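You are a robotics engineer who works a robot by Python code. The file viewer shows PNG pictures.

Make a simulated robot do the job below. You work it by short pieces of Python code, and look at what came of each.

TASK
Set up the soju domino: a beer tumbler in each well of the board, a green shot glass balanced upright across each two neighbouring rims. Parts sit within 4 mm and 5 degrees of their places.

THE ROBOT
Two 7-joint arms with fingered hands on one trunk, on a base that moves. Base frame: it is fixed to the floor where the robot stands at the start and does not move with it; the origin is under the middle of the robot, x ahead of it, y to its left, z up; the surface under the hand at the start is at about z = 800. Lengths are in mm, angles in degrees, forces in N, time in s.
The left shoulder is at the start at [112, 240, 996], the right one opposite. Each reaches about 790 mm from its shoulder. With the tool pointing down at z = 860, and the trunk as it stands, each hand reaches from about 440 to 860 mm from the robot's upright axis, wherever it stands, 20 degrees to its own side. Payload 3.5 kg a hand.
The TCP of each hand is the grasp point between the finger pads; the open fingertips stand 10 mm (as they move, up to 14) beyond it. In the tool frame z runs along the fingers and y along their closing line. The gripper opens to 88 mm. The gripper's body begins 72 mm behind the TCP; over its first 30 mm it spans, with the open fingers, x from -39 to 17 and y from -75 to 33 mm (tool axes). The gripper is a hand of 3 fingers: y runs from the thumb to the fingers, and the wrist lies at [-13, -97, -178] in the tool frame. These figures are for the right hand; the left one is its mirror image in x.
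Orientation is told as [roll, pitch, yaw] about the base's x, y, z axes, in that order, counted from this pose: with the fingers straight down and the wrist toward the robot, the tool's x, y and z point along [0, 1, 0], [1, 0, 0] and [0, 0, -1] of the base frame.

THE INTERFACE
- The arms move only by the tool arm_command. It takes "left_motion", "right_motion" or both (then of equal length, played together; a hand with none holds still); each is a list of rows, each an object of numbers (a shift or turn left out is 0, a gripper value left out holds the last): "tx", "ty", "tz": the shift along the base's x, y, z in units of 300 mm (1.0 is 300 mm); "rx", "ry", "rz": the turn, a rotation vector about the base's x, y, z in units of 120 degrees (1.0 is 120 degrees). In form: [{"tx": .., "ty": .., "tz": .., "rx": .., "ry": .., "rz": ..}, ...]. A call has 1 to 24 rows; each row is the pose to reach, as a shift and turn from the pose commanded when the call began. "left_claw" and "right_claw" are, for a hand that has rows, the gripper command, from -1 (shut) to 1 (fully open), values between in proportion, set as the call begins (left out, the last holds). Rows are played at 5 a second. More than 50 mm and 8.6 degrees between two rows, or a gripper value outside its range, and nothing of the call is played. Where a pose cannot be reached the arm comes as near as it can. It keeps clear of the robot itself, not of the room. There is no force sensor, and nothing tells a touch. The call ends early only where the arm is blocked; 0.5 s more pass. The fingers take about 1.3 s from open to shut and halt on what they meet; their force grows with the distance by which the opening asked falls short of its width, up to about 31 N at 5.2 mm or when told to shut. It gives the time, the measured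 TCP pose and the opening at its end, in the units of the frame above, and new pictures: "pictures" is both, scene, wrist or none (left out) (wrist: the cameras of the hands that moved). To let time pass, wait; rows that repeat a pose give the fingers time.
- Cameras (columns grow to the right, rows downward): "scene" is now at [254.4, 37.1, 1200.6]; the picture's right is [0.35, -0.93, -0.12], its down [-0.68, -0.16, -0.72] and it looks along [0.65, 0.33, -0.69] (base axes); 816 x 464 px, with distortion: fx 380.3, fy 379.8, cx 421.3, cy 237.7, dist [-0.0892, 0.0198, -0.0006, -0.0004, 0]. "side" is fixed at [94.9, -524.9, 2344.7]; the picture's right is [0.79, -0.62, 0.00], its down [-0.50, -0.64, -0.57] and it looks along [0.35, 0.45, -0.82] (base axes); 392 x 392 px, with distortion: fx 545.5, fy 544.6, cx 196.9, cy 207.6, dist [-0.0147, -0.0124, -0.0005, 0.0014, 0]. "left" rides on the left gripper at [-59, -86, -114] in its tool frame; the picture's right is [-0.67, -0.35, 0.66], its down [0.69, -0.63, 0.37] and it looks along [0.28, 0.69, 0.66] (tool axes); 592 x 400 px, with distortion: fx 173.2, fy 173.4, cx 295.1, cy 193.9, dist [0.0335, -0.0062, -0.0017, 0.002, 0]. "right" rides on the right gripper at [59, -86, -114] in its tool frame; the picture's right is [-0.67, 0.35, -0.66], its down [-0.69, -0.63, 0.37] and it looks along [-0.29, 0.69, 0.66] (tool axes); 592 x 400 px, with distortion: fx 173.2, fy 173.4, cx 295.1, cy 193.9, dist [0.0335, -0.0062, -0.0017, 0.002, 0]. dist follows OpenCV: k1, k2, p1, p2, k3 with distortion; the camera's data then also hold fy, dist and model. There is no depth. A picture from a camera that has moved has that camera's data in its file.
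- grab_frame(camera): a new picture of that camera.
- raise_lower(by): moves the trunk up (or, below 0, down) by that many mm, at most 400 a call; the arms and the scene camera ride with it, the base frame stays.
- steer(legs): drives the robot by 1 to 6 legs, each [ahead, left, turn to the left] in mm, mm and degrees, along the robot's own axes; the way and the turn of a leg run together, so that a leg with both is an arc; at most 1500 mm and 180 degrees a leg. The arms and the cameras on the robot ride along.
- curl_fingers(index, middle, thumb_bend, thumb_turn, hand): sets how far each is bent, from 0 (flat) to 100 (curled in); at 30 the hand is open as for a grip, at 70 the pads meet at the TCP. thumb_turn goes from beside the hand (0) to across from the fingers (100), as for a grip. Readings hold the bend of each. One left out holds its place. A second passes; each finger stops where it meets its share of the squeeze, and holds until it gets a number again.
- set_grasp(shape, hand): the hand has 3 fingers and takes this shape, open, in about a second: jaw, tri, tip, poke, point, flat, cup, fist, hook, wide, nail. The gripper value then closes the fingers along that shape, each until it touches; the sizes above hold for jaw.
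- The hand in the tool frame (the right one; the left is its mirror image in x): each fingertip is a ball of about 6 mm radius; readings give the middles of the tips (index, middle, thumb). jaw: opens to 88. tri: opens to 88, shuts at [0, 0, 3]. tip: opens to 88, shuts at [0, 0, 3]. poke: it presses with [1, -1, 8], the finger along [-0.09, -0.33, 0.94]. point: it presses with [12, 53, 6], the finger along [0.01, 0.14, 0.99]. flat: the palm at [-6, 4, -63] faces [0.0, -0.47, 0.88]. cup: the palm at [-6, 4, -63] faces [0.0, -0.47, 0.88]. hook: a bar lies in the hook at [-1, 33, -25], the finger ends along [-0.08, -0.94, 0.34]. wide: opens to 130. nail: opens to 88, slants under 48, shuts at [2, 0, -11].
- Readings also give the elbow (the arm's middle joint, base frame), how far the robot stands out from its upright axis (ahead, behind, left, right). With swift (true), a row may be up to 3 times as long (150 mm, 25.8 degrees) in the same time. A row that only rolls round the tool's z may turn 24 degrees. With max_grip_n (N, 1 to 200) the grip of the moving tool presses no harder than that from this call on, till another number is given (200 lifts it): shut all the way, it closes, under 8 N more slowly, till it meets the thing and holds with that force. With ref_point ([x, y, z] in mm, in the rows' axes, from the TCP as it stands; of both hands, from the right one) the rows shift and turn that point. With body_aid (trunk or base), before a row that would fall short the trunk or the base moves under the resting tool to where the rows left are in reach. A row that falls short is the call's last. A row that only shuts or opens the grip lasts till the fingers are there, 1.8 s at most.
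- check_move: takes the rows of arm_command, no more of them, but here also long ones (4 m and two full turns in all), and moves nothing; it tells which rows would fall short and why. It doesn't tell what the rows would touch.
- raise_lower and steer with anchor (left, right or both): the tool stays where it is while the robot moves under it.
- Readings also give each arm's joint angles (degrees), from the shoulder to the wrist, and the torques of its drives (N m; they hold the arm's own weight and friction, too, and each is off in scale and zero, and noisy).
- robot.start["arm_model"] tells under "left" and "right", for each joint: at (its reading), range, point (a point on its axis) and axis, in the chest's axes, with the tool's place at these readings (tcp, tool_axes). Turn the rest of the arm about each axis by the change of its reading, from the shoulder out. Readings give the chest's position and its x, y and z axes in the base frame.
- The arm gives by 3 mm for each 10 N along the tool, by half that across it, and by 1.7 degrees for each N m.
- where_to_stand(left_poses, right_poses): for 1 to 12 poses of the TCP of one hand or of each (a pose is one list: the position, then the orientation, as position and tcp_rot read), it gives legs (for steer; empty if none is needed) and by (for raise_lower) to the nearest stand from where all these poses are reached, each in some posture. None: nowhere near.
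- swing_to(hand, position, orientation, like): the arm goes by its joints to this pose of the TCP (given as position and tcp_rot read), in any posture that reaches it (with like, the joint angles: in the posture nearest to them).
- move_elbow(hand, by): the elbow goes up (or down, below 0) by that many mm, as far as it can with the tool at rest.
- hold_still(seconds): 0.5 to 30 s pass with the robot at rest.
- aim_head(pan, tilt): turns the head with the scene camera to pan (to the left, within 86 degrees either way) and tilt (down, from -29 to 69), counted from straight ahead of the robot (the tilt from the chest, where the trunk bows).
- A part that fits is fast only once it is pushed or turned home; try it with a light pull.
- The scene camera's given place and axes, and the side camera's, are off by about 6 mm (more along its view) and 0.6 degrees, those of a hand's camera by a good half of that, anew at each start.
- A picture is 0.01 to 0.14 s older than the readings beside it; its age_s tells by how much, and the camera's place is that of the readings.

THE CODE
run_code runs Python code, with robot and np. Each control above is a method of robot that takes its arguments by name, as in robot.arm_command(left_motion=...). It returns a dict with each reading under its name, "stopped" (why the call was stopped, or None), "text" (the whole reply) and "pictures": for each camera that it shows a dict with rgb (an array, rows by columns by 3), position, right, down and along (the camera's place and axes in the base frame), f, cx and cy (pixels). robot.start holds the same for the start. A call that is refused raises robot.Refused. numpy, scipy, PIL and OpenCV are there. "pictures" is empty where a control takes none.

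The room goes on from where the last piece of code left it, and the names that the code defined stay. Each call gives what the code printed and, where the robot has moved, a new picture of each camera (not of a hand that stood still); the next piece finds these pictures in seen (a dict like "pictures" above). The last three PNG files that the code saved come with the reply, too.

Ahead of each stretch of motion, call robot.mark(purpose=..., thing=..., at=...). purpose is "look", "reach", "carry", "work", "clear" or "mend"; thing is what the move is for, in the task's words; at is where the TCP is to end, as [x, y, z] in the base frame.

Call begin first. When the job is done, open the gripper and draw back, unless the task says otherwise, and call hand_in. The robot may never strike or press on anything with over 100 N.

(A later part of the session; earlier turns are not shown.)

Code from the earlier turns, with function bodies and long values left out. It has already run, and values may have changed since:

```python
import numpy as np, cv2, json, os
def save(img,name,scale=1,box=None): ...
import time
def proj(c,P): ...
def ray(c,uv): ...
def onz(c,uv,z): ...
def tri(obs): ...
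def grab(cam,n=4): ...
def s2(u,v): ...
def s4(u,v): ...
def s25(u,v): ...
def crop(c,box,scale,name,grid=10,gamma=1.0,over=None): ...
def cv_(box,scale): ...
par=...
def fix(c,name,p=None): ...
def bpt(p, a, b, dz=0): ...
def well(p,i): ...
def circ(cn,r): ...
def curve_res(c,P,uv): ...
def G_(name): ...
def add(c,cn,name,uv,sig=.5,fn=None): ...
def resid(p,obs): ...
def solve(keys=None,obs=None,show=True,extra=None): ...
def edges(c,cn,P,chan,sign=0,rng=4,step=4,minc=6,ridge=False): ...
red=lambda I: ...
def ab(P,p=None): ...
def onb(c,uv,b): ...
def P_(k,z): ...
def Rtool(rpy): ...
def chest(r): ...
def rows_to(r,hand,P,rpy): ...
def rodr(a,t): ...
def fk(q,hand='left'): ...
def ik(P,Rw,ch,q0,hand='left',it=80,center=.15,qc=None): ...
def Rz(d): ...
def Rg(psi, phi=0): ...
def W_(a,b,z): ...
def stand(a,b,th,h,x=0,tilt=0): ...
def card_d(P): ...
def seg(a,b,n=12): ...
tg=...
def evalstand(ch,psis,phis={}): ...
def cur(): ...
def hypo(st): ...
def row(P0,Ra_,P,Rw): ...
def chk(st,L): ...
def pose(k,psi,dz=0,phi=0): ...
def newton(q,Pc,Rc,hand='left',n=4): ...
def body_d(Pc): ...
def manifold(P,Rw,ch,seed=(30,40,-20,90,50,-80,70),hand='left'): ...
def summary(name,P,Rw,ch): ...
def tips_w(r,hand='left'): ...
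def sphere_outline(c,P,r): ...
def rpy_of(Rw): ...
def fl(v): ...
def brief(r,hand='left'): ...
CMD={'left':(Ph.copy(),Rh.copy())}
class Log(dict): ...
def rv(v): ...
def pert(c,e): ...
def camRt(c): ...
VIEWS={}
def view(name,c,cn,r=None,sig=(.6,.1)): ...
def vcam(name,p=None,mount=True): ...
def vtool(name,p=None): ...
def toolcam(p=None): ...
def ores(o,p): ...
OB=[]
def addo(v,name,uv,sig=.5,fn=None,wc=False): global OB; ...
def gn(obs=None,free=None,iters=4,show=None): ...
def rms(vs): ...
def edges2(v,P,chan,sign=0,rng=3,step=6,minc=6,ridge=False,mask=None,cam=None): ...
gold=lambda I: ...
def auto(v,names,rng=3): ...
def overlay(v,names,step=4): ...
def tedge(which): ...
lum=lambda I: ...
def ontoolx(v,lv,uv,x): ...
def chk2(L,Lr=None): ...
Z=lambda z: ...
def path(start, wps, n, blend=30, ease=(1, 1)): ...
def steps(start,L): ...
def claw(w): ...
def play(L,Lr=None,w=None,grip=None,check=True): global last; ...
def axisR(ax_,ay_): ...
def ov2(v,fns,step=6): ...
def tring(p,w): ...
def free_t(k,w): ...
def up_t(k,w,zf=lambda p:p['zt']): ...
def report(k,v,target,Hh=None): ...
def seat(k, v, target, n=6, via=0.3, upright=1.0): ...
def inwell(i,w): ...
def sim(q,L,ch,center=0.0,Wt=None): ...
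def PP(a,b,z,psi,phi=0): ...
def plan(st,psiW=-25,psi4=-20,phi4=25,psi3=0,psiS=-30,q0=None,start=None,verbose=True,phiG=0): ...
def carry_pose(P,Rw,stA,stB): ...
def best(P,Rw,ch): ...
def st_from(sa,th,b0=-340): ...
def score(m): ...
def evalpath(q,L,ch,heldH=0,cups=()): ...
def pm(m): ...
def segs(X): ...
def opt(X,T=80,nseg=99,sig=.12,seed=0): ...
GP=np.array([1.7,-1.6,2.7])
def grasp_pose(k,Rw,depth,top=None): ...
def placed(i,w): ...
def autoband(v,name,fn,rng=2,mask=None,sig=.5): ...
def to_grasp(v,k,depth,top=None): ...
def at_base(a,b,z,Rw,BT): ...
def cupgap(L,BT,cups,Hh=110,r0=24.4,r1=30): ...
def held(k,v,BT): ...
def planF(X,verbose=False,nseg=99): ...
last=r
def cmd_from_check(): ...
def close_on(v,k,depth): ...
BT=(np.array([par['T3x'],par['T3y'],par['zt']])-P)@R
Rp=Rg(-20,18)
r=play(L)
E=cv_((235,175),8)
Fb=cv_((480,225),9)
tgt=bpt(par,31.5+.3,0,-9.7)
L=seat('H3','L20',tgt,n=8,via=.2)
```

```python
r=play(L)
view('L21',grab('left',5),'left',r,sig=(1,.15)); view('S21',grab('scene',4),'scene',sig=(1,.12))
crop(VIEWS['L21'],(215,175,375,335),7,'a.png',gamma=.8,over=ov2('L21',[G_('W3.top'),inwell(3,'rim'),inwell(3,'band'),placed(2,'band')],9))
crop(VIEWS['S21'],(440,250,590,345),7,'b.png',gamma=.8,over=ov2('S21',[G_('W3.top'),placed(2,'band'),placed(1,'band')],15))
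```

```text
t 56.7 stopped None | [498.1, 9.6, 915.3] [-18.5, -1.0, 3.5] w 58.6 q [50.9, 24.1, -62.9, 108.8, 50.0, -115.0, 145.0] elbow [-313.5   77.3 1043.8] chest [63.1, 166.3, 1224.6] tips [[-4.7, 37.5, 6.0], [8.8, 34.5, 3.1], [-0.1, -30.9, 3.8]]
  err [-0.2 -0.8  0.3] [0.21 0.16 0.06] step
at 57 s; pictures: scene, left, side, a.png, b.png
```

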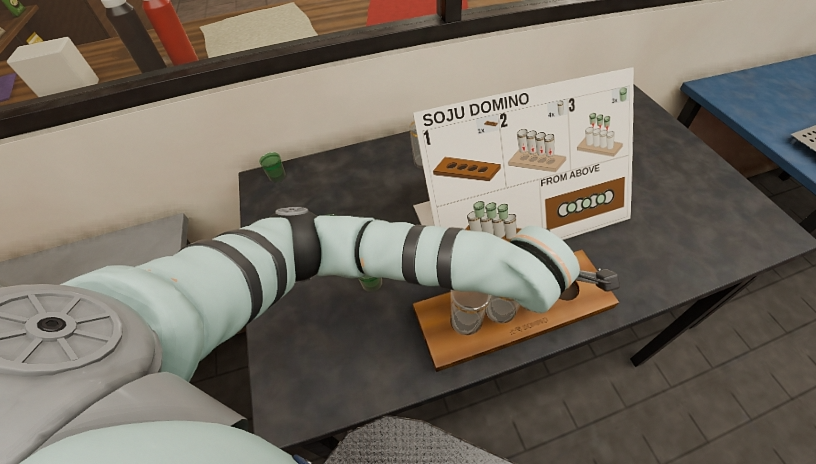

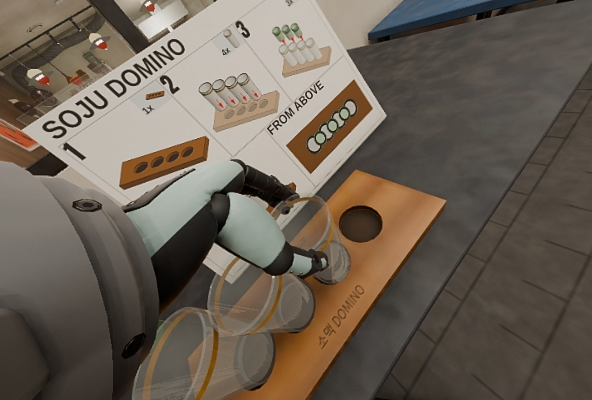

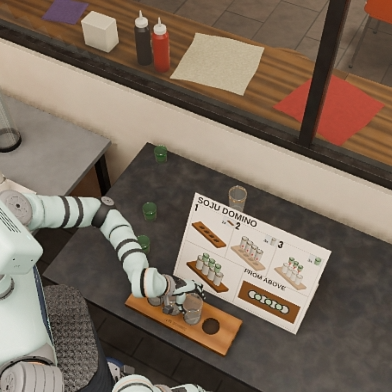

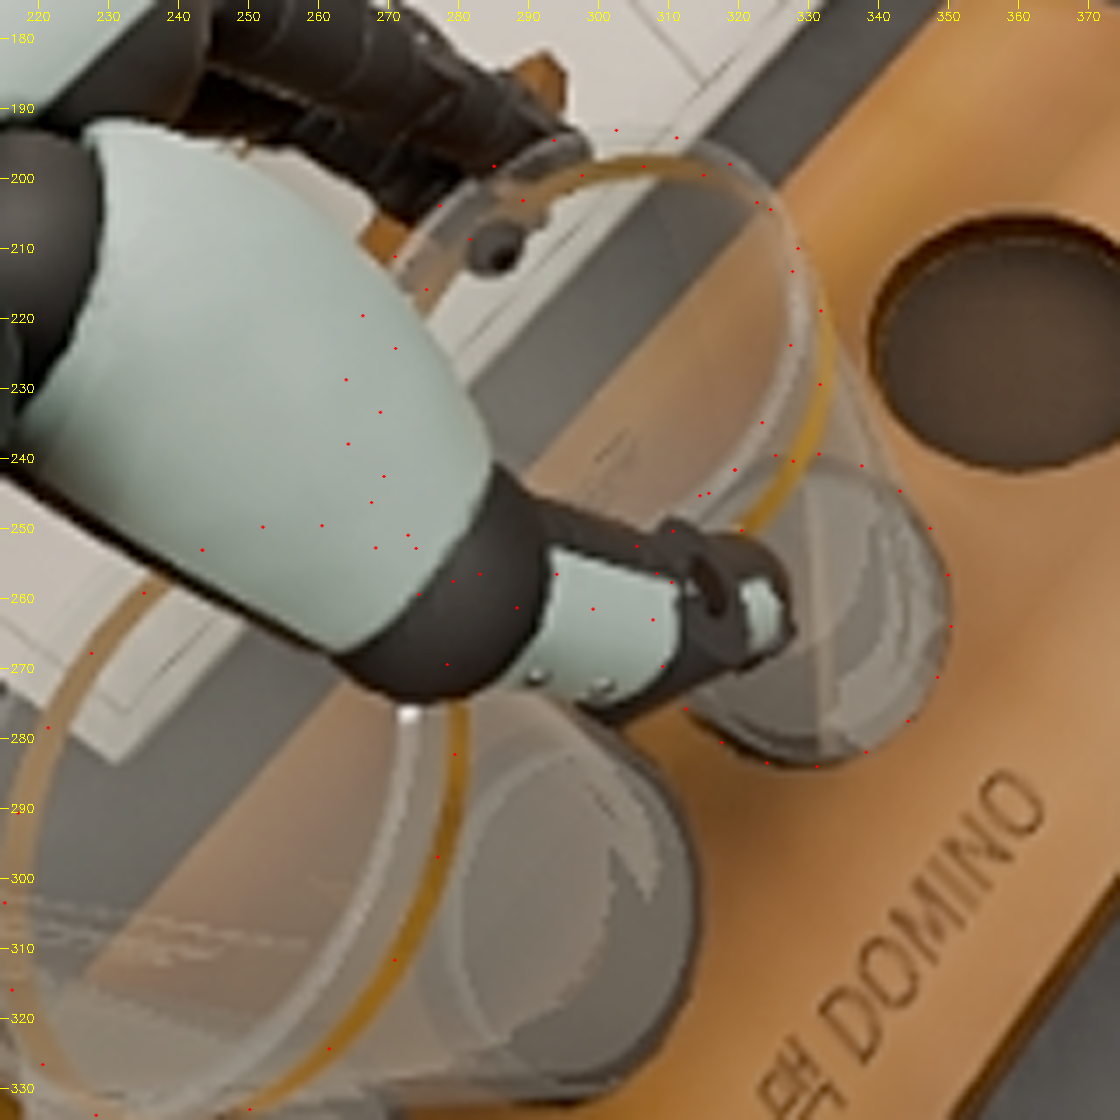

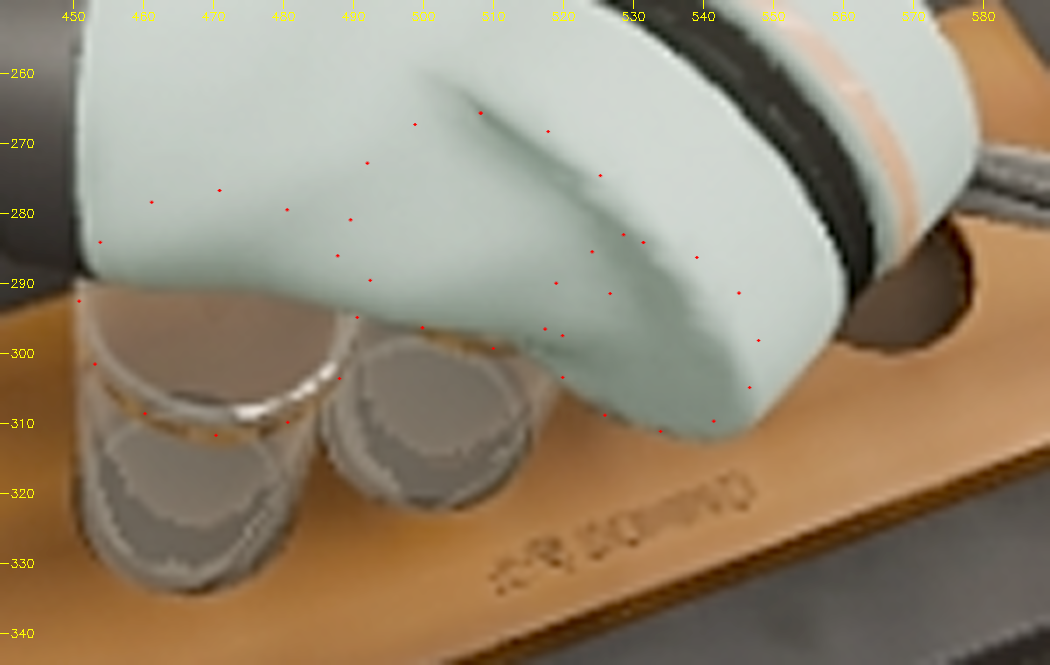

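```python
robot.mark(purpose='clear',thing='beer tumbler',at=fl(CMD['left'][0]))
r=play([CMD['left']],w=80,check=False)
view('L22',grab('left',4),'left',r,sig=(1,.15))
for k in ['T4','G1','G2','G3']:
    q_=ab([par[k+'x'],par[k+'y'],0])[0]; tg[k]=(q_[0],q_[1],901.5 if k[0]=='T' else 847)
print([ab([par[k+a] for a in 'xyz'])[0] for k in ['cTL','cTR','cBL','cBR']],tg['T4'])
chF=chest(last); qn=np.array(last['left_joint angles']); cupsF=[(-94,0,925),(-31,0,925),(31,0,925)]+[(*tg[k][:2],856) for k in('G1','G2','G3')]
Y0=dict(f4=40,p4=5,w4=-15,ua=-90,ub=70,uz=1000,pu=-22,fu=25,va=-200,vb=175,vz=1000,pv=-19,xa=-170,xb=390,xz=975,px=5,ca=-190,cb=400,cz=975,da=-200,db=173,dz=990,pd=-19,ea=-88,eb=82,ez=1030)
BY=dict(f4=(30,45),p4=(-25,25),w4=(-18,5),ua=(-130,-50),ub=(40,110),uz=(985,1060),pu=(-45,0),fu=(18,45),va=(-230,-150),vb=(130,230),vz=(970,1080),pv=(-50,10),xa=(-210,-120),xb=(340,430),xz=(965,1050),px=(-30,25),ca=(-220,-130),cb=(350,430),cz=(960,1040),da=(-230,-160),db=(130,220),dz=(985,1050),pd=(-50,5),ea=(-110,-60),eb=(75,110),ez=(1020,1060))
def t4paths(Y,n1=24,n2=24):
    f=Y['f4']; R4=Rg(Y['p4'],f); Pg=grasp_pose('T4',R4,13)
    w1=[(CMD['left'][0]+Z(70),CMD['left'][1]),PP(Y['ua'],Y['ub'],Y['uz'],Y['pu'],Y['fu']),PP(Y['va'],Y['vb'],Y['vz'],Y['pv'],(f+Y['fu'])/2),PP(Y['xa'],Y['xb'],Y['xz'],Y['px'],f),(Pg+Z(50),R4)]
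    L1=path(CMD['left'],w1,n1,60); L2=path(L1[-1],[(Pg,R4)],3)
    w3=[(Pg+Z(50),R4),PP(Y['ca'],Y['cb'],Y['cz'],Y['p4'],f),PP(Y['da'],Y['db'],Y['dz'],Y['pd'],f),PP(Y['ea'],Y['eb'],Y['ez'],Y['w4'],f),PP(113,5,1065,Y['w4'],f),PP(101,0,938,Y['w4'],f)]
    return L1,L2,path((Pg,R4),w3,n2,60)
def cost4(Y,verbose=False):
    q=qn; sc_=[]
    for L,H_ in zip(t4paths(Y,16,18),(0,0,100)):
        q,m,el=evalpath(q,L,chF,H_,cupsF); m2=dict(m,card=m['card']/1.2,hand=m['hand']/1.2); sc_.append(score(m2))
        if verbose: print(q.round(),el,pm(m))
    sc_=np.array(sc_); return -5*np.log(np.exp(-sc_/5).sum())
def opt2(fun,X,B_,T=60,sig=.15,seed=0):
    rs=np.random.RandomState(seed); X=dict(X); f=fun(X); t0=time.time(); n=0
    while time.time()-t0<T:
        Y=dict(X)
        for k in rs.choice(list(B_),3,replace=False): Y[k]=float(np.clip(Y[k]+rs.randn()*sig*(B_[k][1]-B_[k][0]),*B_[k]))
        g=fun(Y); n+=1
        if g>f: X,f=Y,g
    print(n,f,{k:round(v) for k,v in X.items()}); return X
cost4(Y0,True); Y1=opt2(cost4,Y0,BY,80); cost4(Y1,True)
```

```text
t 58.0 stopped None | [498.0, 9.9, 915.7] [-18.5, -1.0, 3.5] w 81.4 q [50.9, 24.1, -62.9, 108.9, 50.1, -115.0, 145.0] elbow [-312.8   78.  1043.6] chest [62.9, 166.4, 1224.6] tips [[-5.0, 48.8, 2.5], [10.1, 45.8, 3.7], [0.5, -46.6, 1.8]]
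  err [-0.3 -0.5  0.7] [0.21 0.16 0.06] step 
[array([ -94.7,  253.7, 1065.6]), array([ 324.8,  254.2, 1065.6]), array([-94.9, 104.4, 804.7]), array([326.6, 105.1, 803.5])] (np.float64(-28.2), np.float64(421.5), 901.5)
[ 55.  40. -36.  51.  46. -46.  97.] [-361.  130. 1106.] mg=25 j=7 j4=20 j2=26 err=0 elz=1047 card=31 body=84 hand=29 wall=102 cup=87
[ 55.  35. -38.  41.  43. -36.  93.] [-342.  118. 1093.] mg=58 j=2 j4=26 j2=67 err=0 elz=1093 card=30 body=107 hand=28 wall=102 cup=136
[ 50.  21. -60. 100.  31. -91. 148.] [-302.   60. 1037.] mg=24 j=7 j4=16 j2=27 err=0 elz=1037 card=30 body=76 hand=29 wall=102 cup=70
1003 18.822011098239436 {'f4': 45, 'p4': 1, 'w4': -18, 'ua': -112, 'ub': 110, 'uz': 1055, 'pu': -45, 'fu': 18, 'va': -175, 'vb': 152, 'vz': 1037, 'pv': -36, 'xa': -120, 'xb': 389, 'xz': 965, 'px': -5, 'ca': -141, 'cb': 400, 'cz': 966, 'da': -200, 'db': 185, 'dz': 985, 'pd': -41, 'ea': -88, 'eb': 82, 'ez': 1030}
[ 50.  35. -21.  50.  47. -42.  81.] [-361.  117. 1082.] mg=26 j=7 j4=35 j2=31 err=0 elz=1047 card=47 body=84 hand=38 wall=102 cup=86
[ 51.  32. -24.  39.  48. -31.  73.] [-344.  109. 1076.] mg=55 j=2 j4=24 j2=71 err=0 elz=1076 card=47 body=103 hand=46 wall=102 cup=120
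[ 43.  20. -55. 102.  23. -81. 139.] [-324.   47. 1012.] mg=33 j=7 j4=23 j2=35 err=0 elz=1012 card=50 body=71 hand=34 wall=102 cup=56
at 58 s; pictures: scene, left, side
```

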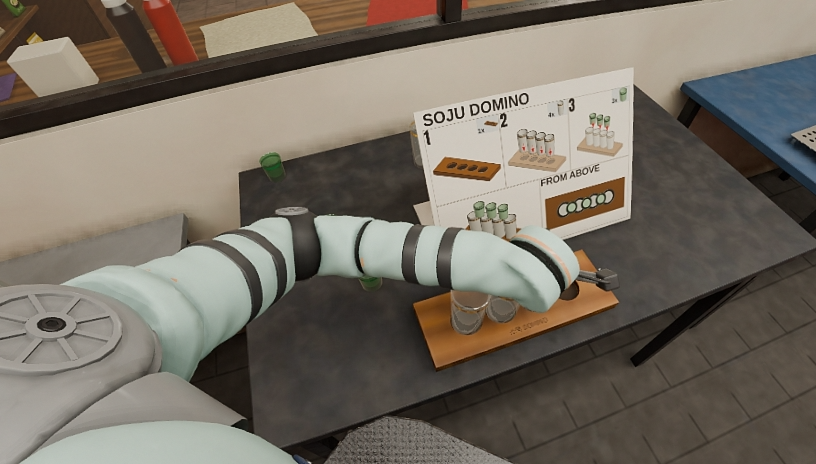

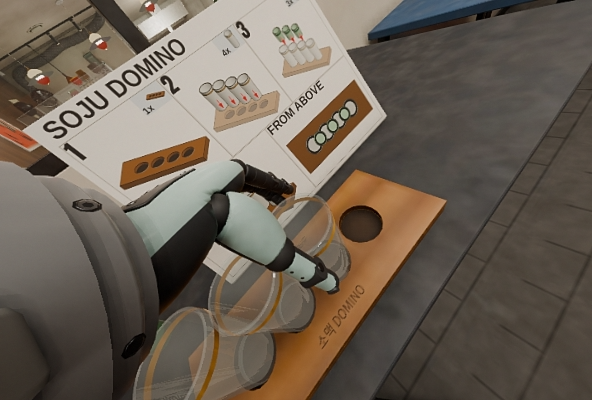

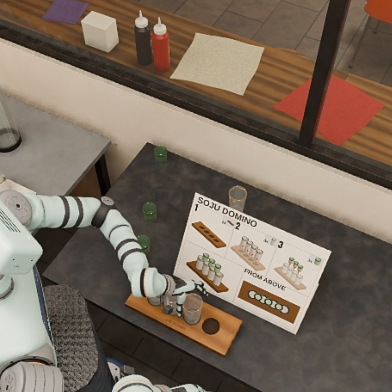

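```python
BY2=dict(BY,f4=(39.9,40.1),w4=(-13,-11),pu=(-35,0),pv=(-35,10),pd=(-35,5),uz=(985,1040),vz=(970,1040))
Y2={k:float(np.clip(v,*BY2[k])) for k,v in Y1.items()}
Y2=opt2(cost4,Y2,BY2,50,seed=2); cost4(Y2,True)
L1,L2,L3=t4paths(Y2)
print(steps(CMD['left'],L1),steps(L2[-1],L3)); print(ab(np.array([P for P,R in L1]))); print(chk2(L1)[:200]); print(chk2(L1[1::2]+L2[-1:]+L3[2::3])[:300])
```

```text
668 16.885088176039886 {'f4': 40, 'p4': 0, 'w4': -13, 'ua': -94, 'ub': 103, 'uz': 1040, 'pu': -23, 'fu': 18, 'va': -178, 'vb': 158, 'vz': 1028, 'pv': -35, 'xa': -132, 'xb': 423, 'xz': 965, 'px': -2, 'ca': -145, 'cb': 413, 'cz': 960, 'da': -189, 'db': 185, 'dz': 1008, 'pd': -35, 'ea': -84, 'eb': 82, 'ez': 1024}
[ 52.  35. -21.  48.  48. -47.  78.] [-352.  119. 1090.] mg=25 j=7 j4=30 j2=36 err=0 elz=1047 card=45 body=84 hand=39 wall=102 cup=87
[ 53.  31. -23.  37.  48. -36.  70.] [-334.  110. 1084.] mg=54 j=2 j4=22 j2=71 err=0 elz=1084 card=44 body=103 hand=42 wall=102 cup=131
[ 47.  18. -57. 100.  28. -93. 146.] [-303.   45. 1022.] mg=26 j=7 j4=21 j2=39 err=0 elz=1022 card=45 body=68 hand=30 wall=102 cup=62
(np.float64(41.10109190026025), np.float64(5.579974690809591)) (np.float64(50.83202165216892), np.float64(7.4629047498580094))
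[[  31.8   -1.4  916.8]
 [  31.8   -1.4  924.6]
 [  31.8   -1.4  940.2]
 [  30.8   -0.6  963.1]
 [  21.1    7.5  985.4]
 [  -2.8   27.2 1000.1]
 [ -32.2   51.6 1013. ]
 [ -62.2   76.5 1026. ]
 [ -93.3  100.7 1034.2]
 [-126.2  123.8 1035.1]
 [-156.1  147.8 1030.1]
 [-170.2  178.5 1023.1]
 [-168.   215.9 1014.2]
 [-161.1  255.3 1004.8]
 [-154.2  294.8  995.5]
 [-147.2  334.2  986.1]
 [-140.3  373.6  976.7]
 [-126.9  404.4  968.2]
 [-103.5  419.6  961.7]
 [ -75.6  422.9  957.1]
 [ -52.5  423.   953.9]
 [ -37.5  423.1  951.8]
 [ -30.2  423.1  950.8]
 [ -28.7  423.1  950.6]]
every row is in reach
left fingertips at the last pose, as now bent (base frame): [[911.0, 249.0, 952.0], [904.0, 257.0, 941.0], [821.0, 215.0, 949.0]]
every row is in reach
left fingertips at the last pose, as now bent (base frame): [[576.0, -49.0, 940.0], [571.0, -39.0, 929.0], [481.0, -62.0, 937.0]]
at 58 s; pictures: scene, side
```

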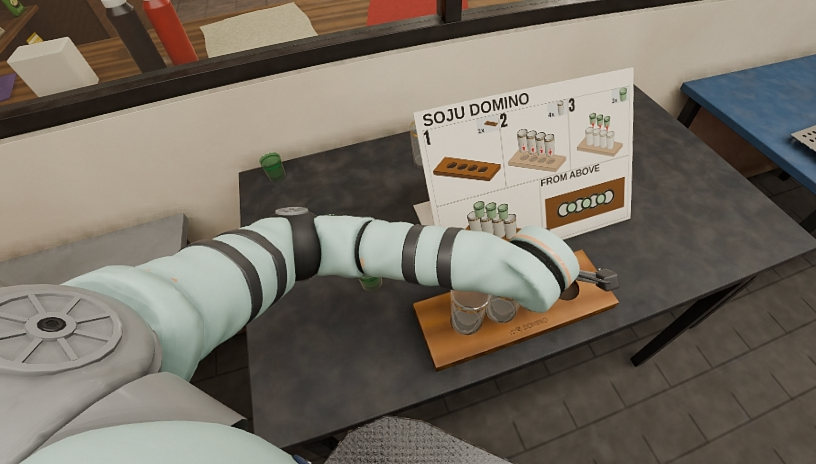

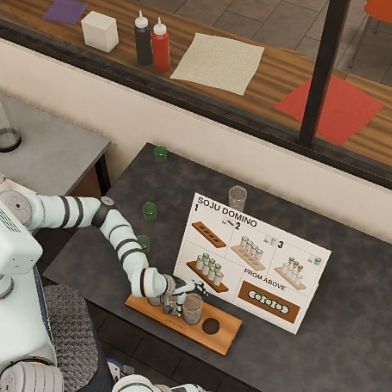

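```python
R4=L1[-1][1]
robot.mark(purpose='reach',thing='beer tumbler',at=fl(L2[-1][0]))
r=play(L1)
view('L23',grab('left',4),'left',r,sig=(1,.15)); view('S23',grab('scene',4),'scene',sig=(1,.12))
crop(VIEWS['L23'],(230,170,380,330),7,'a.png',gamma=.7,over=ov2('L23',[up_t('T4',w) for w in('rim','band','base')],9))
par.update(P3a=0.,P3b=0.)
crop(VIEWS['S23'],(440,235,600,345),7,'b.png',gamma=.8,over=ov2('S23',[placed(i,'band') for i in(1,2,3)],15))
```

```text
t 63.3 stopped None | [862.3, 235.3, 951.3] [-40.1, -0.1, 23.1] w 80.2 q [50.6, 34.3, -17.6, 51.9, 46.1, -49.2, 78.0] elbow [-355.9  121.2 1078.4] chest [63.5, 166.7, 1224.3] tips [[-5.6, 45.5, 3.4], [10.1, 45.8, 3.7], [0.5, -46.6, 1.8]]
  err [-1.5  0.6  0.7] [ 0.01 -0.11 -0.22] step
at 63 s; pictures: scene, left, side, a.png, b.png
```

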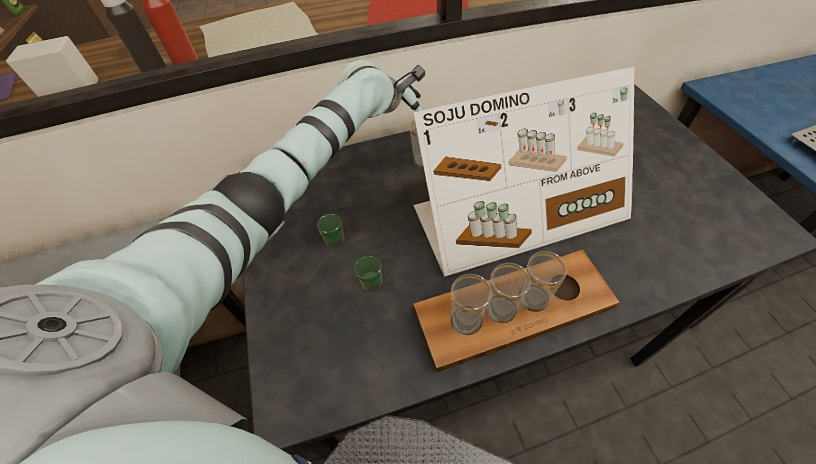

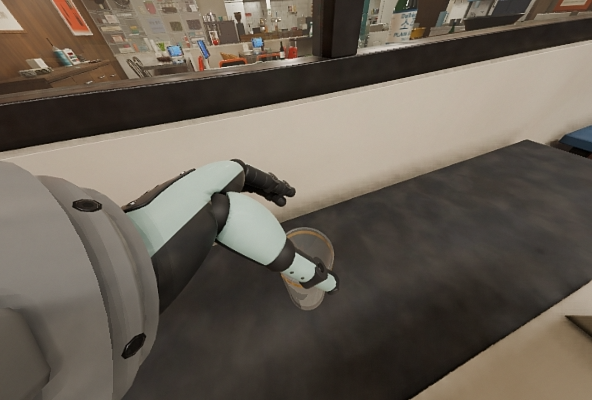

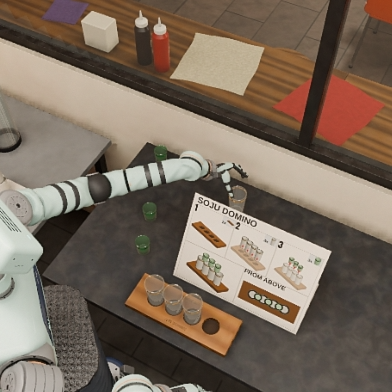

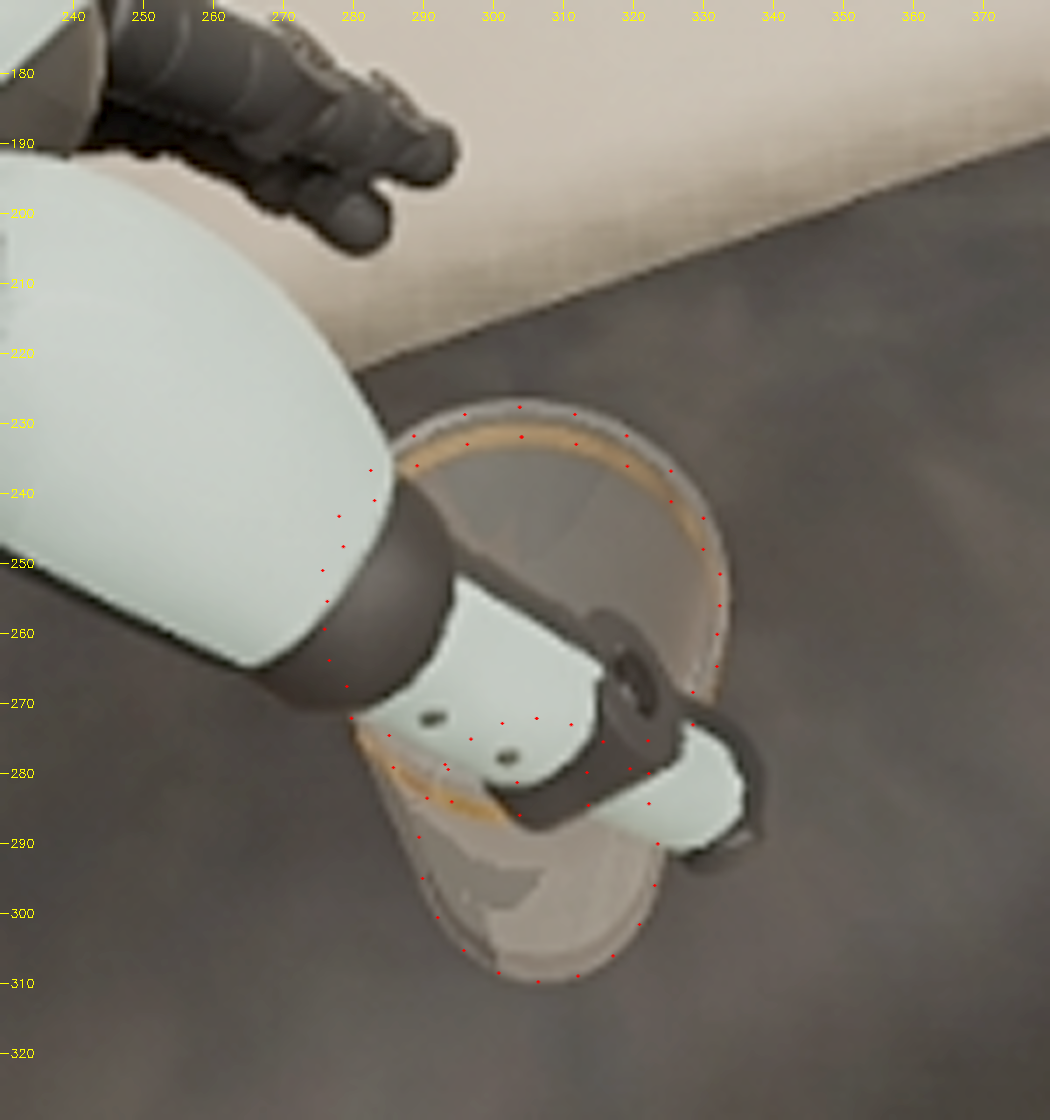

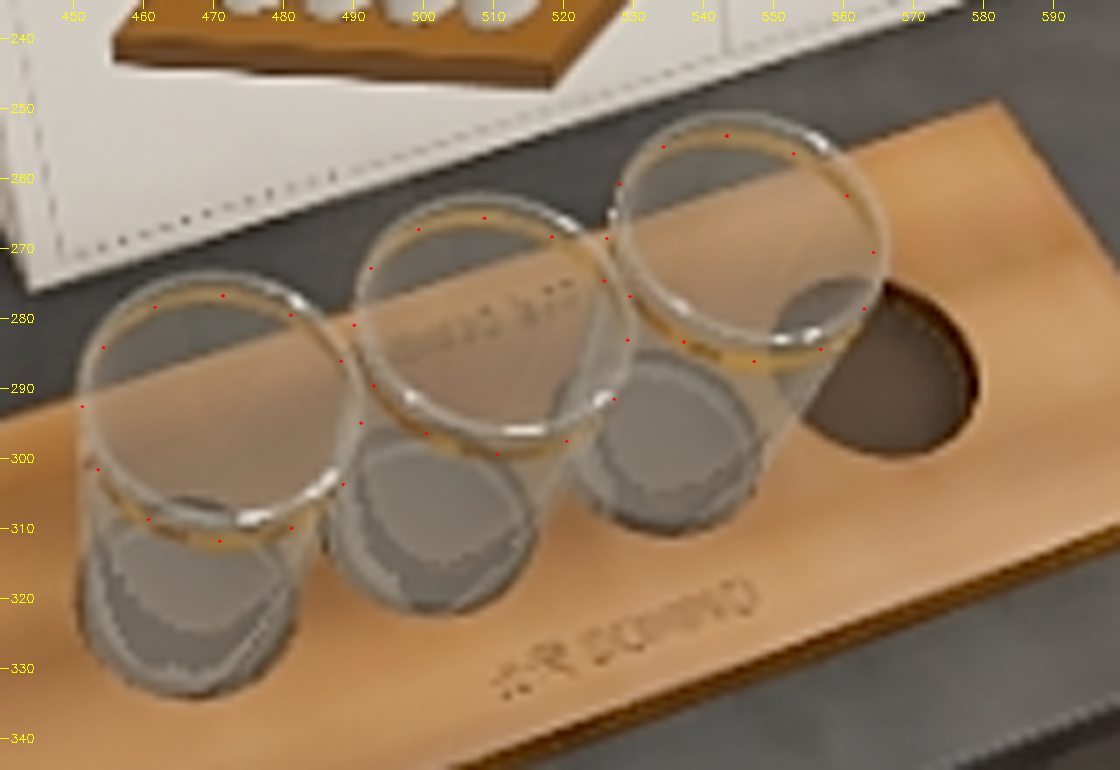

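```python
E=cv_((230,170),7)
addo('L23','T4.band',E([412,467,465,442,520,434,577,442,628,464,672,500,702,546,395,765,440,795,485,812]),.5,up_t('T4','band'))
addo('L23','T4.rim',E([410,437,462,413,520,405,577,413,628,434,672,469,703,517,722,580,718,650]),.6,up_t('T4','rim'))
addo('L23','T4.base',E([438,922,464,953,500,976,540,985,580,978,615,957,642,925,657,885]),.6,up_t('T4','base'))
gn(obs=[o for o in OB if o['v']=='L23'],free=lambda k:k[:4]=='vL23'); rms(['L23'])
GP[1]=-1.2
Pg4=to_grasp('L23','T4',12.5); print(Pg4-CMD['left'][0])
r=play(path(CMD['left'],[(Pg4+Z(28),R4),(Pg4,R4)],6,10))
view('L24',grab('left',4),'left',r,sig=(1,.15))
crop(VIEWS['L24'],(240,160,380,310),7,'a.png',gamma=.7,over=ov2('L24',[up_t('T4',w) for w in('rim','band','base')],9))
```

```text
L23 T4.band 10 0.19 | L23 T4.rim 9 0.19 | L23 T4.base 8 0.21
[  0.57693998  -1.08148899 -49.38081588]
t 65.1 stopped None | [864.3, 233.8, 901.1] [-40.1, -0.1, 23.1] w 80.2 q [51.1, 30.9, -19.1, 41.6, 44.7, -38.6, 71.4] elbow [-342.1  108.7 1075. ] chest [63.5, 166.6, 1224.3] tips [[-5.6, 45.5, 3.4], [10.1, 45.8, 3.7], [0.5, -46.6, 1.8]]
  err [-0.1  0.2 -0.1] [ 0.01 -0.11 -0.22] step
at 65 s; pictures: scene, left, side, a.png
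```

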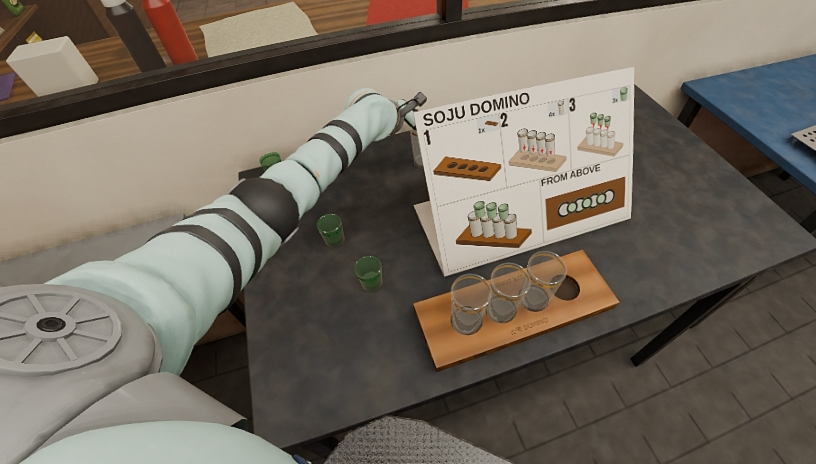

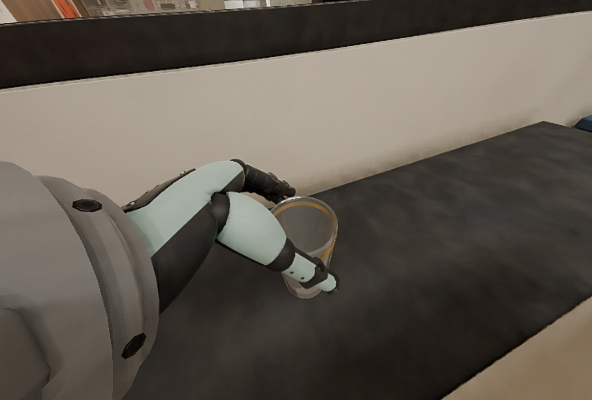

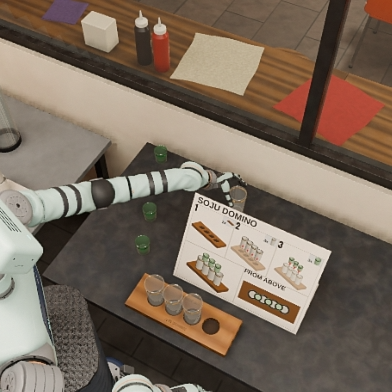

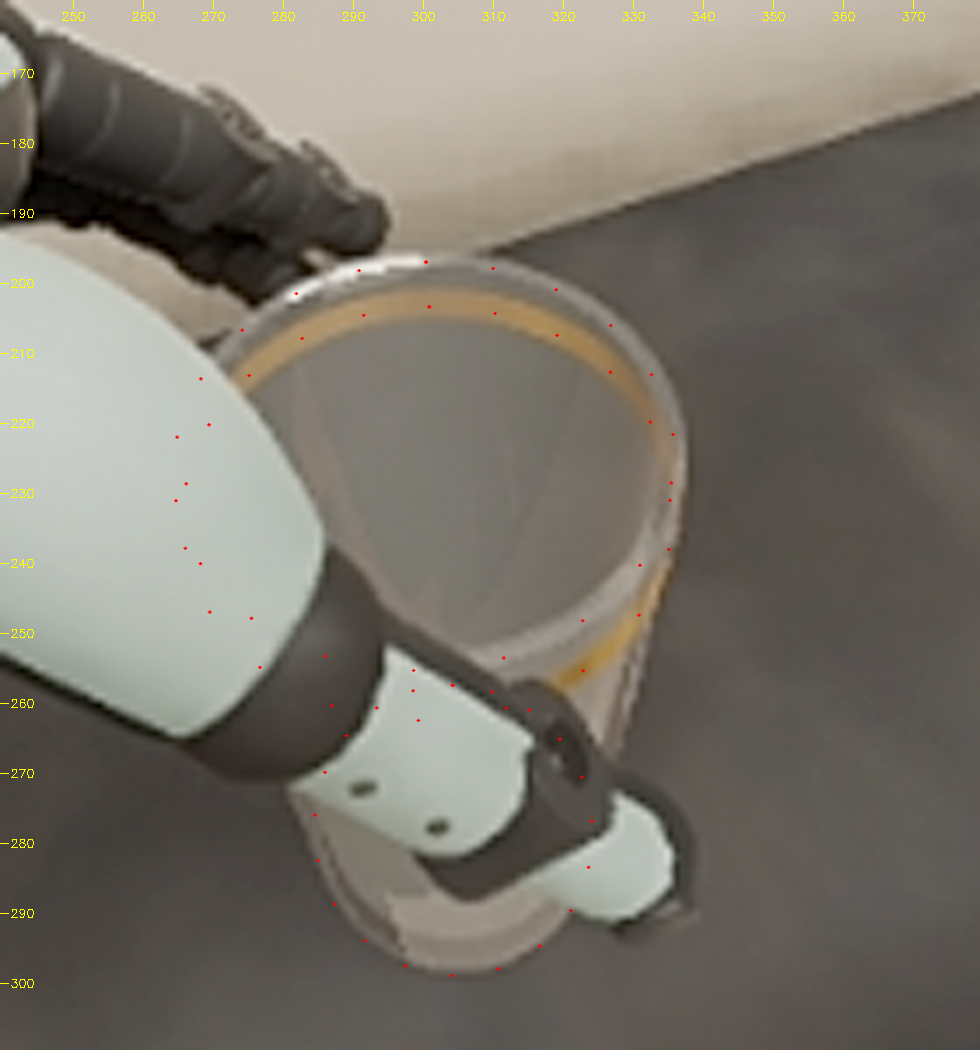

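```python
E=cv_((240,160),7)
addo('L24','T4.band',E([248,374,301,335,363,311,429,303,495,310,558,332,613,370,640,612,583,668]),.5,up_t('T4','band'))
addo('L24','T4.rim',E([242,330,296,293,359,269,426,261,493,266,556,287,611,324,652,374,674,434,640,563,583,617,503,655]),.6,up_t('T4','rim'))
addo('L24','T4.base',E([335,902,365,938,405,964,451,974,498,968,540,945,570,910]),.6,up_t('T4','base'))
gn(obs=[o for o in OB if o['v']=='L24'],free=lambda k:k[:4]=='vL24'); rms(['L24'])
P,R=vtool('L24'); BT=(np.array([par['T4x'],par['T4y'],par['zt']])-P)@R; print('base in tool',BT.round(1))
r=close_on('L24','T4',12.5); print(r['left_bend'])
view('L25',grab('left',4),'left',r,sig=(1,.15))
crop(VIEWS['L25'],(240,160,380,310),6,'a.png',gamma=.7,over=[(proj(vcam('L24'),up_t('T4',w)(par))[::9],(255,0,0)) for w in('rim','band','base')])
Y=Y2; f=40; Rp=Rg(-12,f)
wA=[(CMD['left'][0]+Z(50),R4),PP(Y['ca']-5,Y['cb'],975,Y['p4'],f),PP(Y['da'],Y['db'],Y['dz'],-30,f),PP(Y['ea'],Y['eb'],1032,-15,f),at_base(112,12,965,Rp,BT),at_base(101.5,0,837,Rp,BT)]
LL=path(CMD['left'],wA,32,55); print(steps(CMD['left'],LL))
q,m,el=evalpath(last['left_joint angles'],LL,chest(last),100,cupsF); print(q.round(),el,pm(m))
print(cupgap(LL[:-6],BT,[(-93.4,0,925.5,30),(-30.8,-1.6,925.5,30),(32.5,0,925.5,30)]),cupgap(LL,BT,[(*tg['G2'][:2],856,24),(*tg['G1'][:2],856,24)]))
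print(np.c_[ab(np.array([P+R@BT for P,R in LL])),[round(np.linalg.norm(a[0]-b[0])) for a,b in zip([CMD['left']]+LL,LL)]])
```

```text
L24 T4.band 9 0.14 | L24 T4.rim 12 0.14 | L24 T4.base 7 0.08
base in tool [64.5 -1.6 76.2]
offset [-0.5  0.5  0.8]
t 66.8 stopped None | [864.4, 233.6, 901.1] [-40.1, -0.1, 23.1] w 55.3 q [51.1, 30.9, -19.1, 41.6, 44.7, -38.6, 71.4] elbow [-342.1  108.7 1075. ] chest [63.6, 166.6, 1224.3] tips [[-5.3, 33.3, 4.6], [10.1, 33.1, 3.7], [-0.2, -34.0, 2.8]]
  err [ 0.  -0.  -0.1] [ 0.01 -0.11 -0.22] step 
[45.0, 45.0, 45.0, 99.0]
(np.float64(38.2293136343693), np.float64(4.879848250287166))
[ 45.  16. -55.  99.  27. -94. 144.] [-302.   35. 1013.] mg=28 j=7 j4=19 j2=45 err=0 elz=1013 card=43 body=64 hand=24 wall=102 cup=57
18.3 56.5
[[ -27.8  421.6  802.5    1. ]
 [ -27.8  421.6  807.3    5. ]
 [ -27.8  421.6  817.1   10. ]
 [ -28.2  421.5  832.3   15. ]
 [ -35.2  421.   847.7   17. ]
 [ -56.4  419.2  856.9   23. ]
 [ -87.1  416.7  862.9   31. ]
 [-118.9  411.2  869.4   33. ]
 [-143.3  394.8  875.8   30. ]
 [-157.7  366.3  881.7   32. ]
 [-164.6  329.4  887.2   38. ]
 [-171.2  292.1  892.6   38. ]
 [-177.7  254.9  898.    38. ]
 [-182.7  218.2  903.5   37. ]
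 [-177.3  184.9  909.2   34. ]
 [-160.3  155.2  915.1   35. ]
 [-133.9  128.6  921.2   38. ]
 [-106.2  103.2  927.2   38. ]
 [ -75.7   82.3  933.3   37. ]
 [ -42.2   66.2  939.3   38. ]
 [  -6.6   53.6  945.2   38. ]
 [  29.    41.1  951.2   38. ]
 [  64.5   28.6  957.    38. ]
 [  91.4   18.3  954.    29. ]
 [ 105.    11.3  938.1   22. ]
 [ 107.7    7.2  913.2   25. ]
 [ 105.6    4.7  887.2   26. ]
 [ 103.9    2.8  866.6   21. ]
 [ 102.7    1.4  851.7   15. ]
 [ 101.9    0.5  842.3    9. ]
 [ 101.6    0.1  837.9    4. ]
 [ 101.5    0.   837.     1. ]]
at 67 s; pictures: scene, left, side, a.png
```

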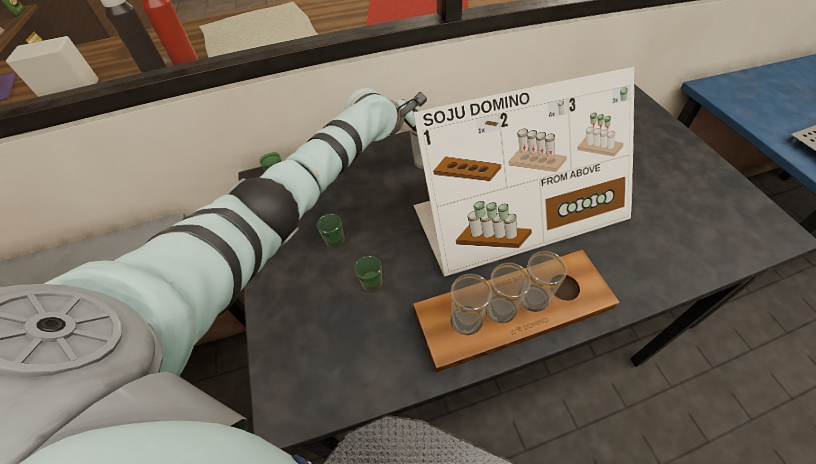

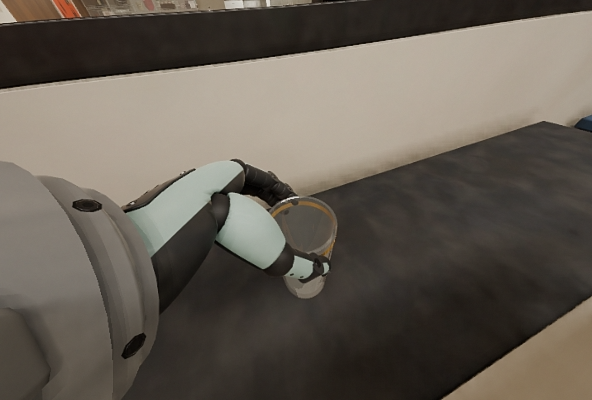

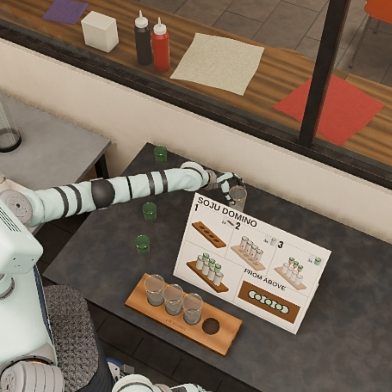

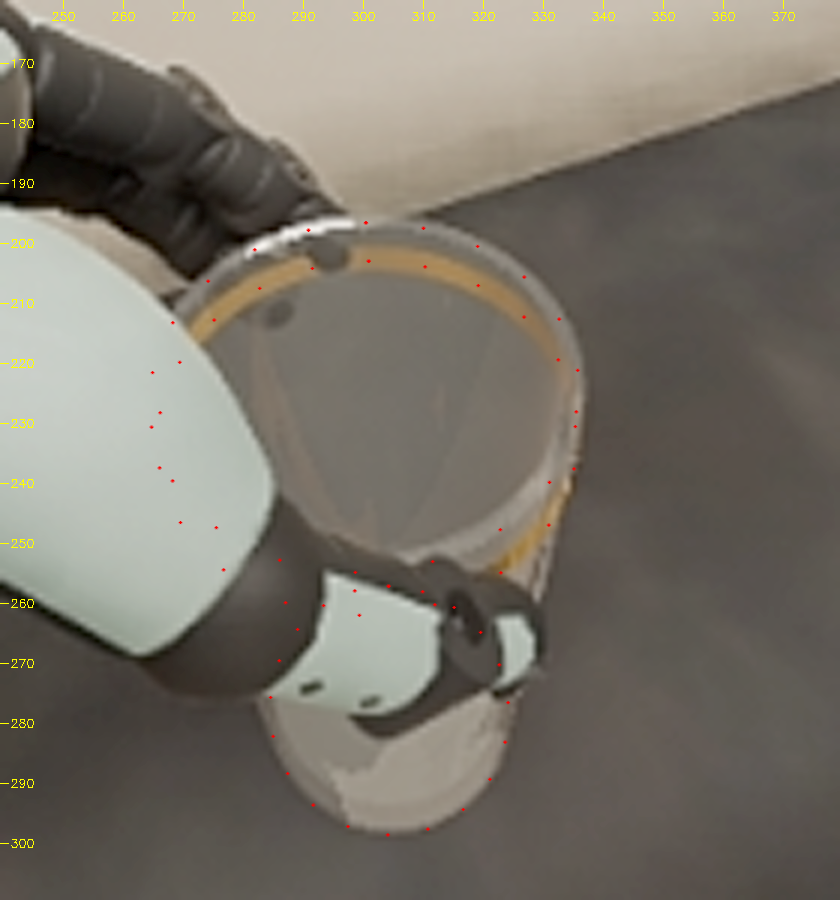

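```python
wA=[(CMD['left'][0]+Z(50),R4),PP(-155,413,975,0,f),PP(-200,180,1008,-33,f),PP(-84,80,1034,-17,f),at_base(106,5,958,Rp,BT)]
LA=path(CMD['left'],wA,24,55); print(steps(CMD['left'],LA))
q,m,el=evalpath(last['left_joint angles'],LA,chest(last),100,cupsF); print(q.round(),el,pm(m))
print(cupgap(LA,BT,[(-93.4,0,925.5,30),(-30.8,-1.6,925.5,30),(32.5,0,925.5,30)]))
robot.mark(purpose='carry',thing='beer tumbler',at=fl(at_base(94.5,0,815,Rp,BT)[0]))
if m['hand']>26 and m['j4']>8:
    r=play(LA)
    view('L26',grab('left',4),'left',r,sig=(1,.15)); held('H4','L26',BT)
    crop(VIEWS['L26'],(235,175,395,335),6,'a.png',gamma=.8,over=ov2('L26',[free_t('H4',w) for w in('band','base')],15))
```

```text
(np.float64(44.338512514153685), np.float64(6.1069978087247145))
[  53.   12.  -42.  106.   44. -116.  144.] [-263.   42. 1046.] mg=28 j=7 j4=18 j2=43 err=0 elz=1022 card=43 body=64 hand=33 wall=102 cup=110
16.2
t 72.6 stopped None | [534.5, -54.3, 1057.8] [-40.0, -0.2, 11.3] w 50.7 q [51.9, 10.9, -40.9, 107.5, 43.0, -117.3, 142.7] elbow [-260.7   35.6 1040.2] chest [64.3, 164.6, 1223.2] tips [[-4.9, 32.0, 2.6], [8.4, 31.9, 3.0], [-0.1, -33.1, 2.1]]
  err [-0.9  0.9 -0. ] [ 0.04 -0.2  -0.13] step
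at 73 s; pictures: scene, left, side, a.png
```

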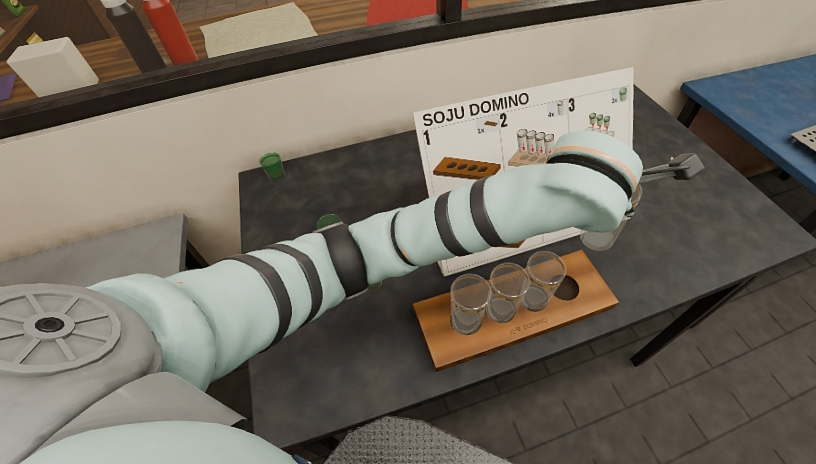

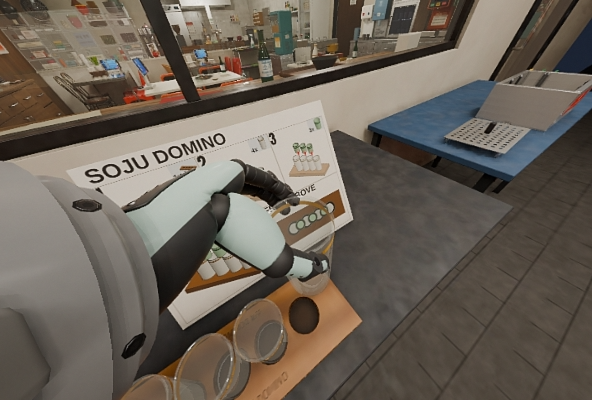

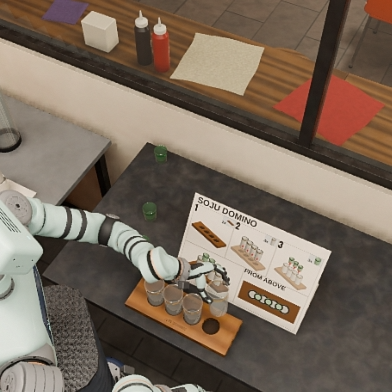

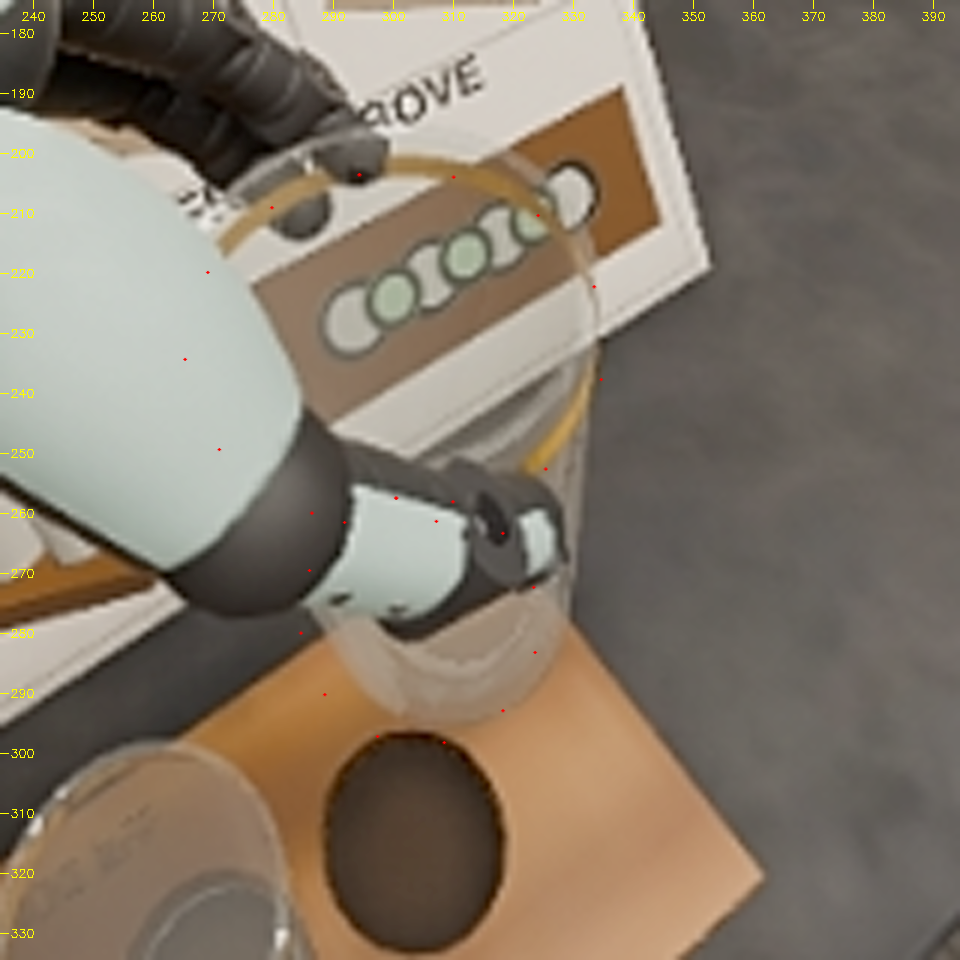

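```python
view('S26',grab('scene',4),'scene',sig=(1,.12))
E=cv_((235,175),6)
addo('L26','H4.band',E([228,240,270,203,320,177,400,165,455,170,505,186,580,405,560,440,530,465]),.5,free_t('H4','band'))
addo('L26','H4.rim',E([235,190,290,152,505,155,560,395,520,432,480,457]),.8,free_t('H4','rim'))
addo('L26','H4.base',E([352,675,390,708,440,725,490,718,535,690,562,645]),.6,free_t('H4','base'))
for it,rng in enumerate([3,1.5]):
    auto('L26',['W4.top'],rng); auto('S26',['EN.top','EL.top','ER.top'],rng); auto('S23',['EN.top','EL.top','ER.top'],rng)
    for v in ['S23','S26']:
        for i in (1,2,3): autoband(v,f'P{i}.band',placed(i,'band'),rng=1.5)
    e=edges2('L26',G_('ER.top')(par),red,rng=rng,step=3); addo('L26','ER.top',e[e[:,1]>282],.6); auto('L26',['EN.top'],rng)
    gn(obs=[o for o in OB if o['v'] in('L26','S26','S23')],free=lambda k:k[:4] in('vL26','vS26','vS23') or k[:2] in('H4','P3'),iters=6,show=(lambda k:True) if it else None)
rms(['L26']); report('H4','L26',well(par,4))
crop(VIEWS['S26'],(560,190,660,270),9,'a.png',gamma=.7,over=ov2('S26',[free_t('H4',w) for w in('band','base')],15))
crop(VIEWS['L26'],(255,185,355,305),8,'b.png',gamma=.8,over=ov2('L26',[free_t('H4',w) for w in('band','base')],15))
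```

```text
cost 32 223 H4ax -4.43±0.4; H4ay -0.99±0.3; H4x 534.63±0.5; H4y -61.45±0.6; H4z 959.40±1.1; P3a 1.13±0.3; P3b -0.79±0.2; vL26_0 0.24±0.7; vL26_1 -0.28±0.8; vL26_2 0.18±0.8; vL26_3 0.04±0.1; vL26_4 0.01±0.1; vL26_5 -0.04±0.1; vS23_0 0.59±0.7; vS23_1 -0.03±0.7; vS23_2 0.18±0.7; vS23_3 0.00±0.1; vS23_4 -0.01±0.1; vS23_5 0.00±0.1; vS26_0 0.58±0.7; vS26_1 -0.11±0.7; vS26_2 0.20±0.7; vS26_3 0.00±0.1; vS26_4 -0.01±0.1; vS26_5 0.02±0.1
L26 H4.band 9 0.25 | L26 H4.rim 6 0.39 | L26 H4.base 6 0.18 | L26 W4.top 20 0.15 | L26 ER.top 8 0.09 | L26 EN.top 4 0.20
tool [ 534.1  -55.  1058.3] base [534.6 -61.5 959.4] in tool [58.6 -1.1 79.9] top in tool [-5.1 -0.9 -9.6] lean -4.43 -0.99 target-base [ -10.    14.9 -135. ] sig [np.float64(0.5), np.float64(0.6), np.float64(1.1), np.float64(0.4), np.float64(0.3)]
at 73 s; pictures: a.png, b.png
```

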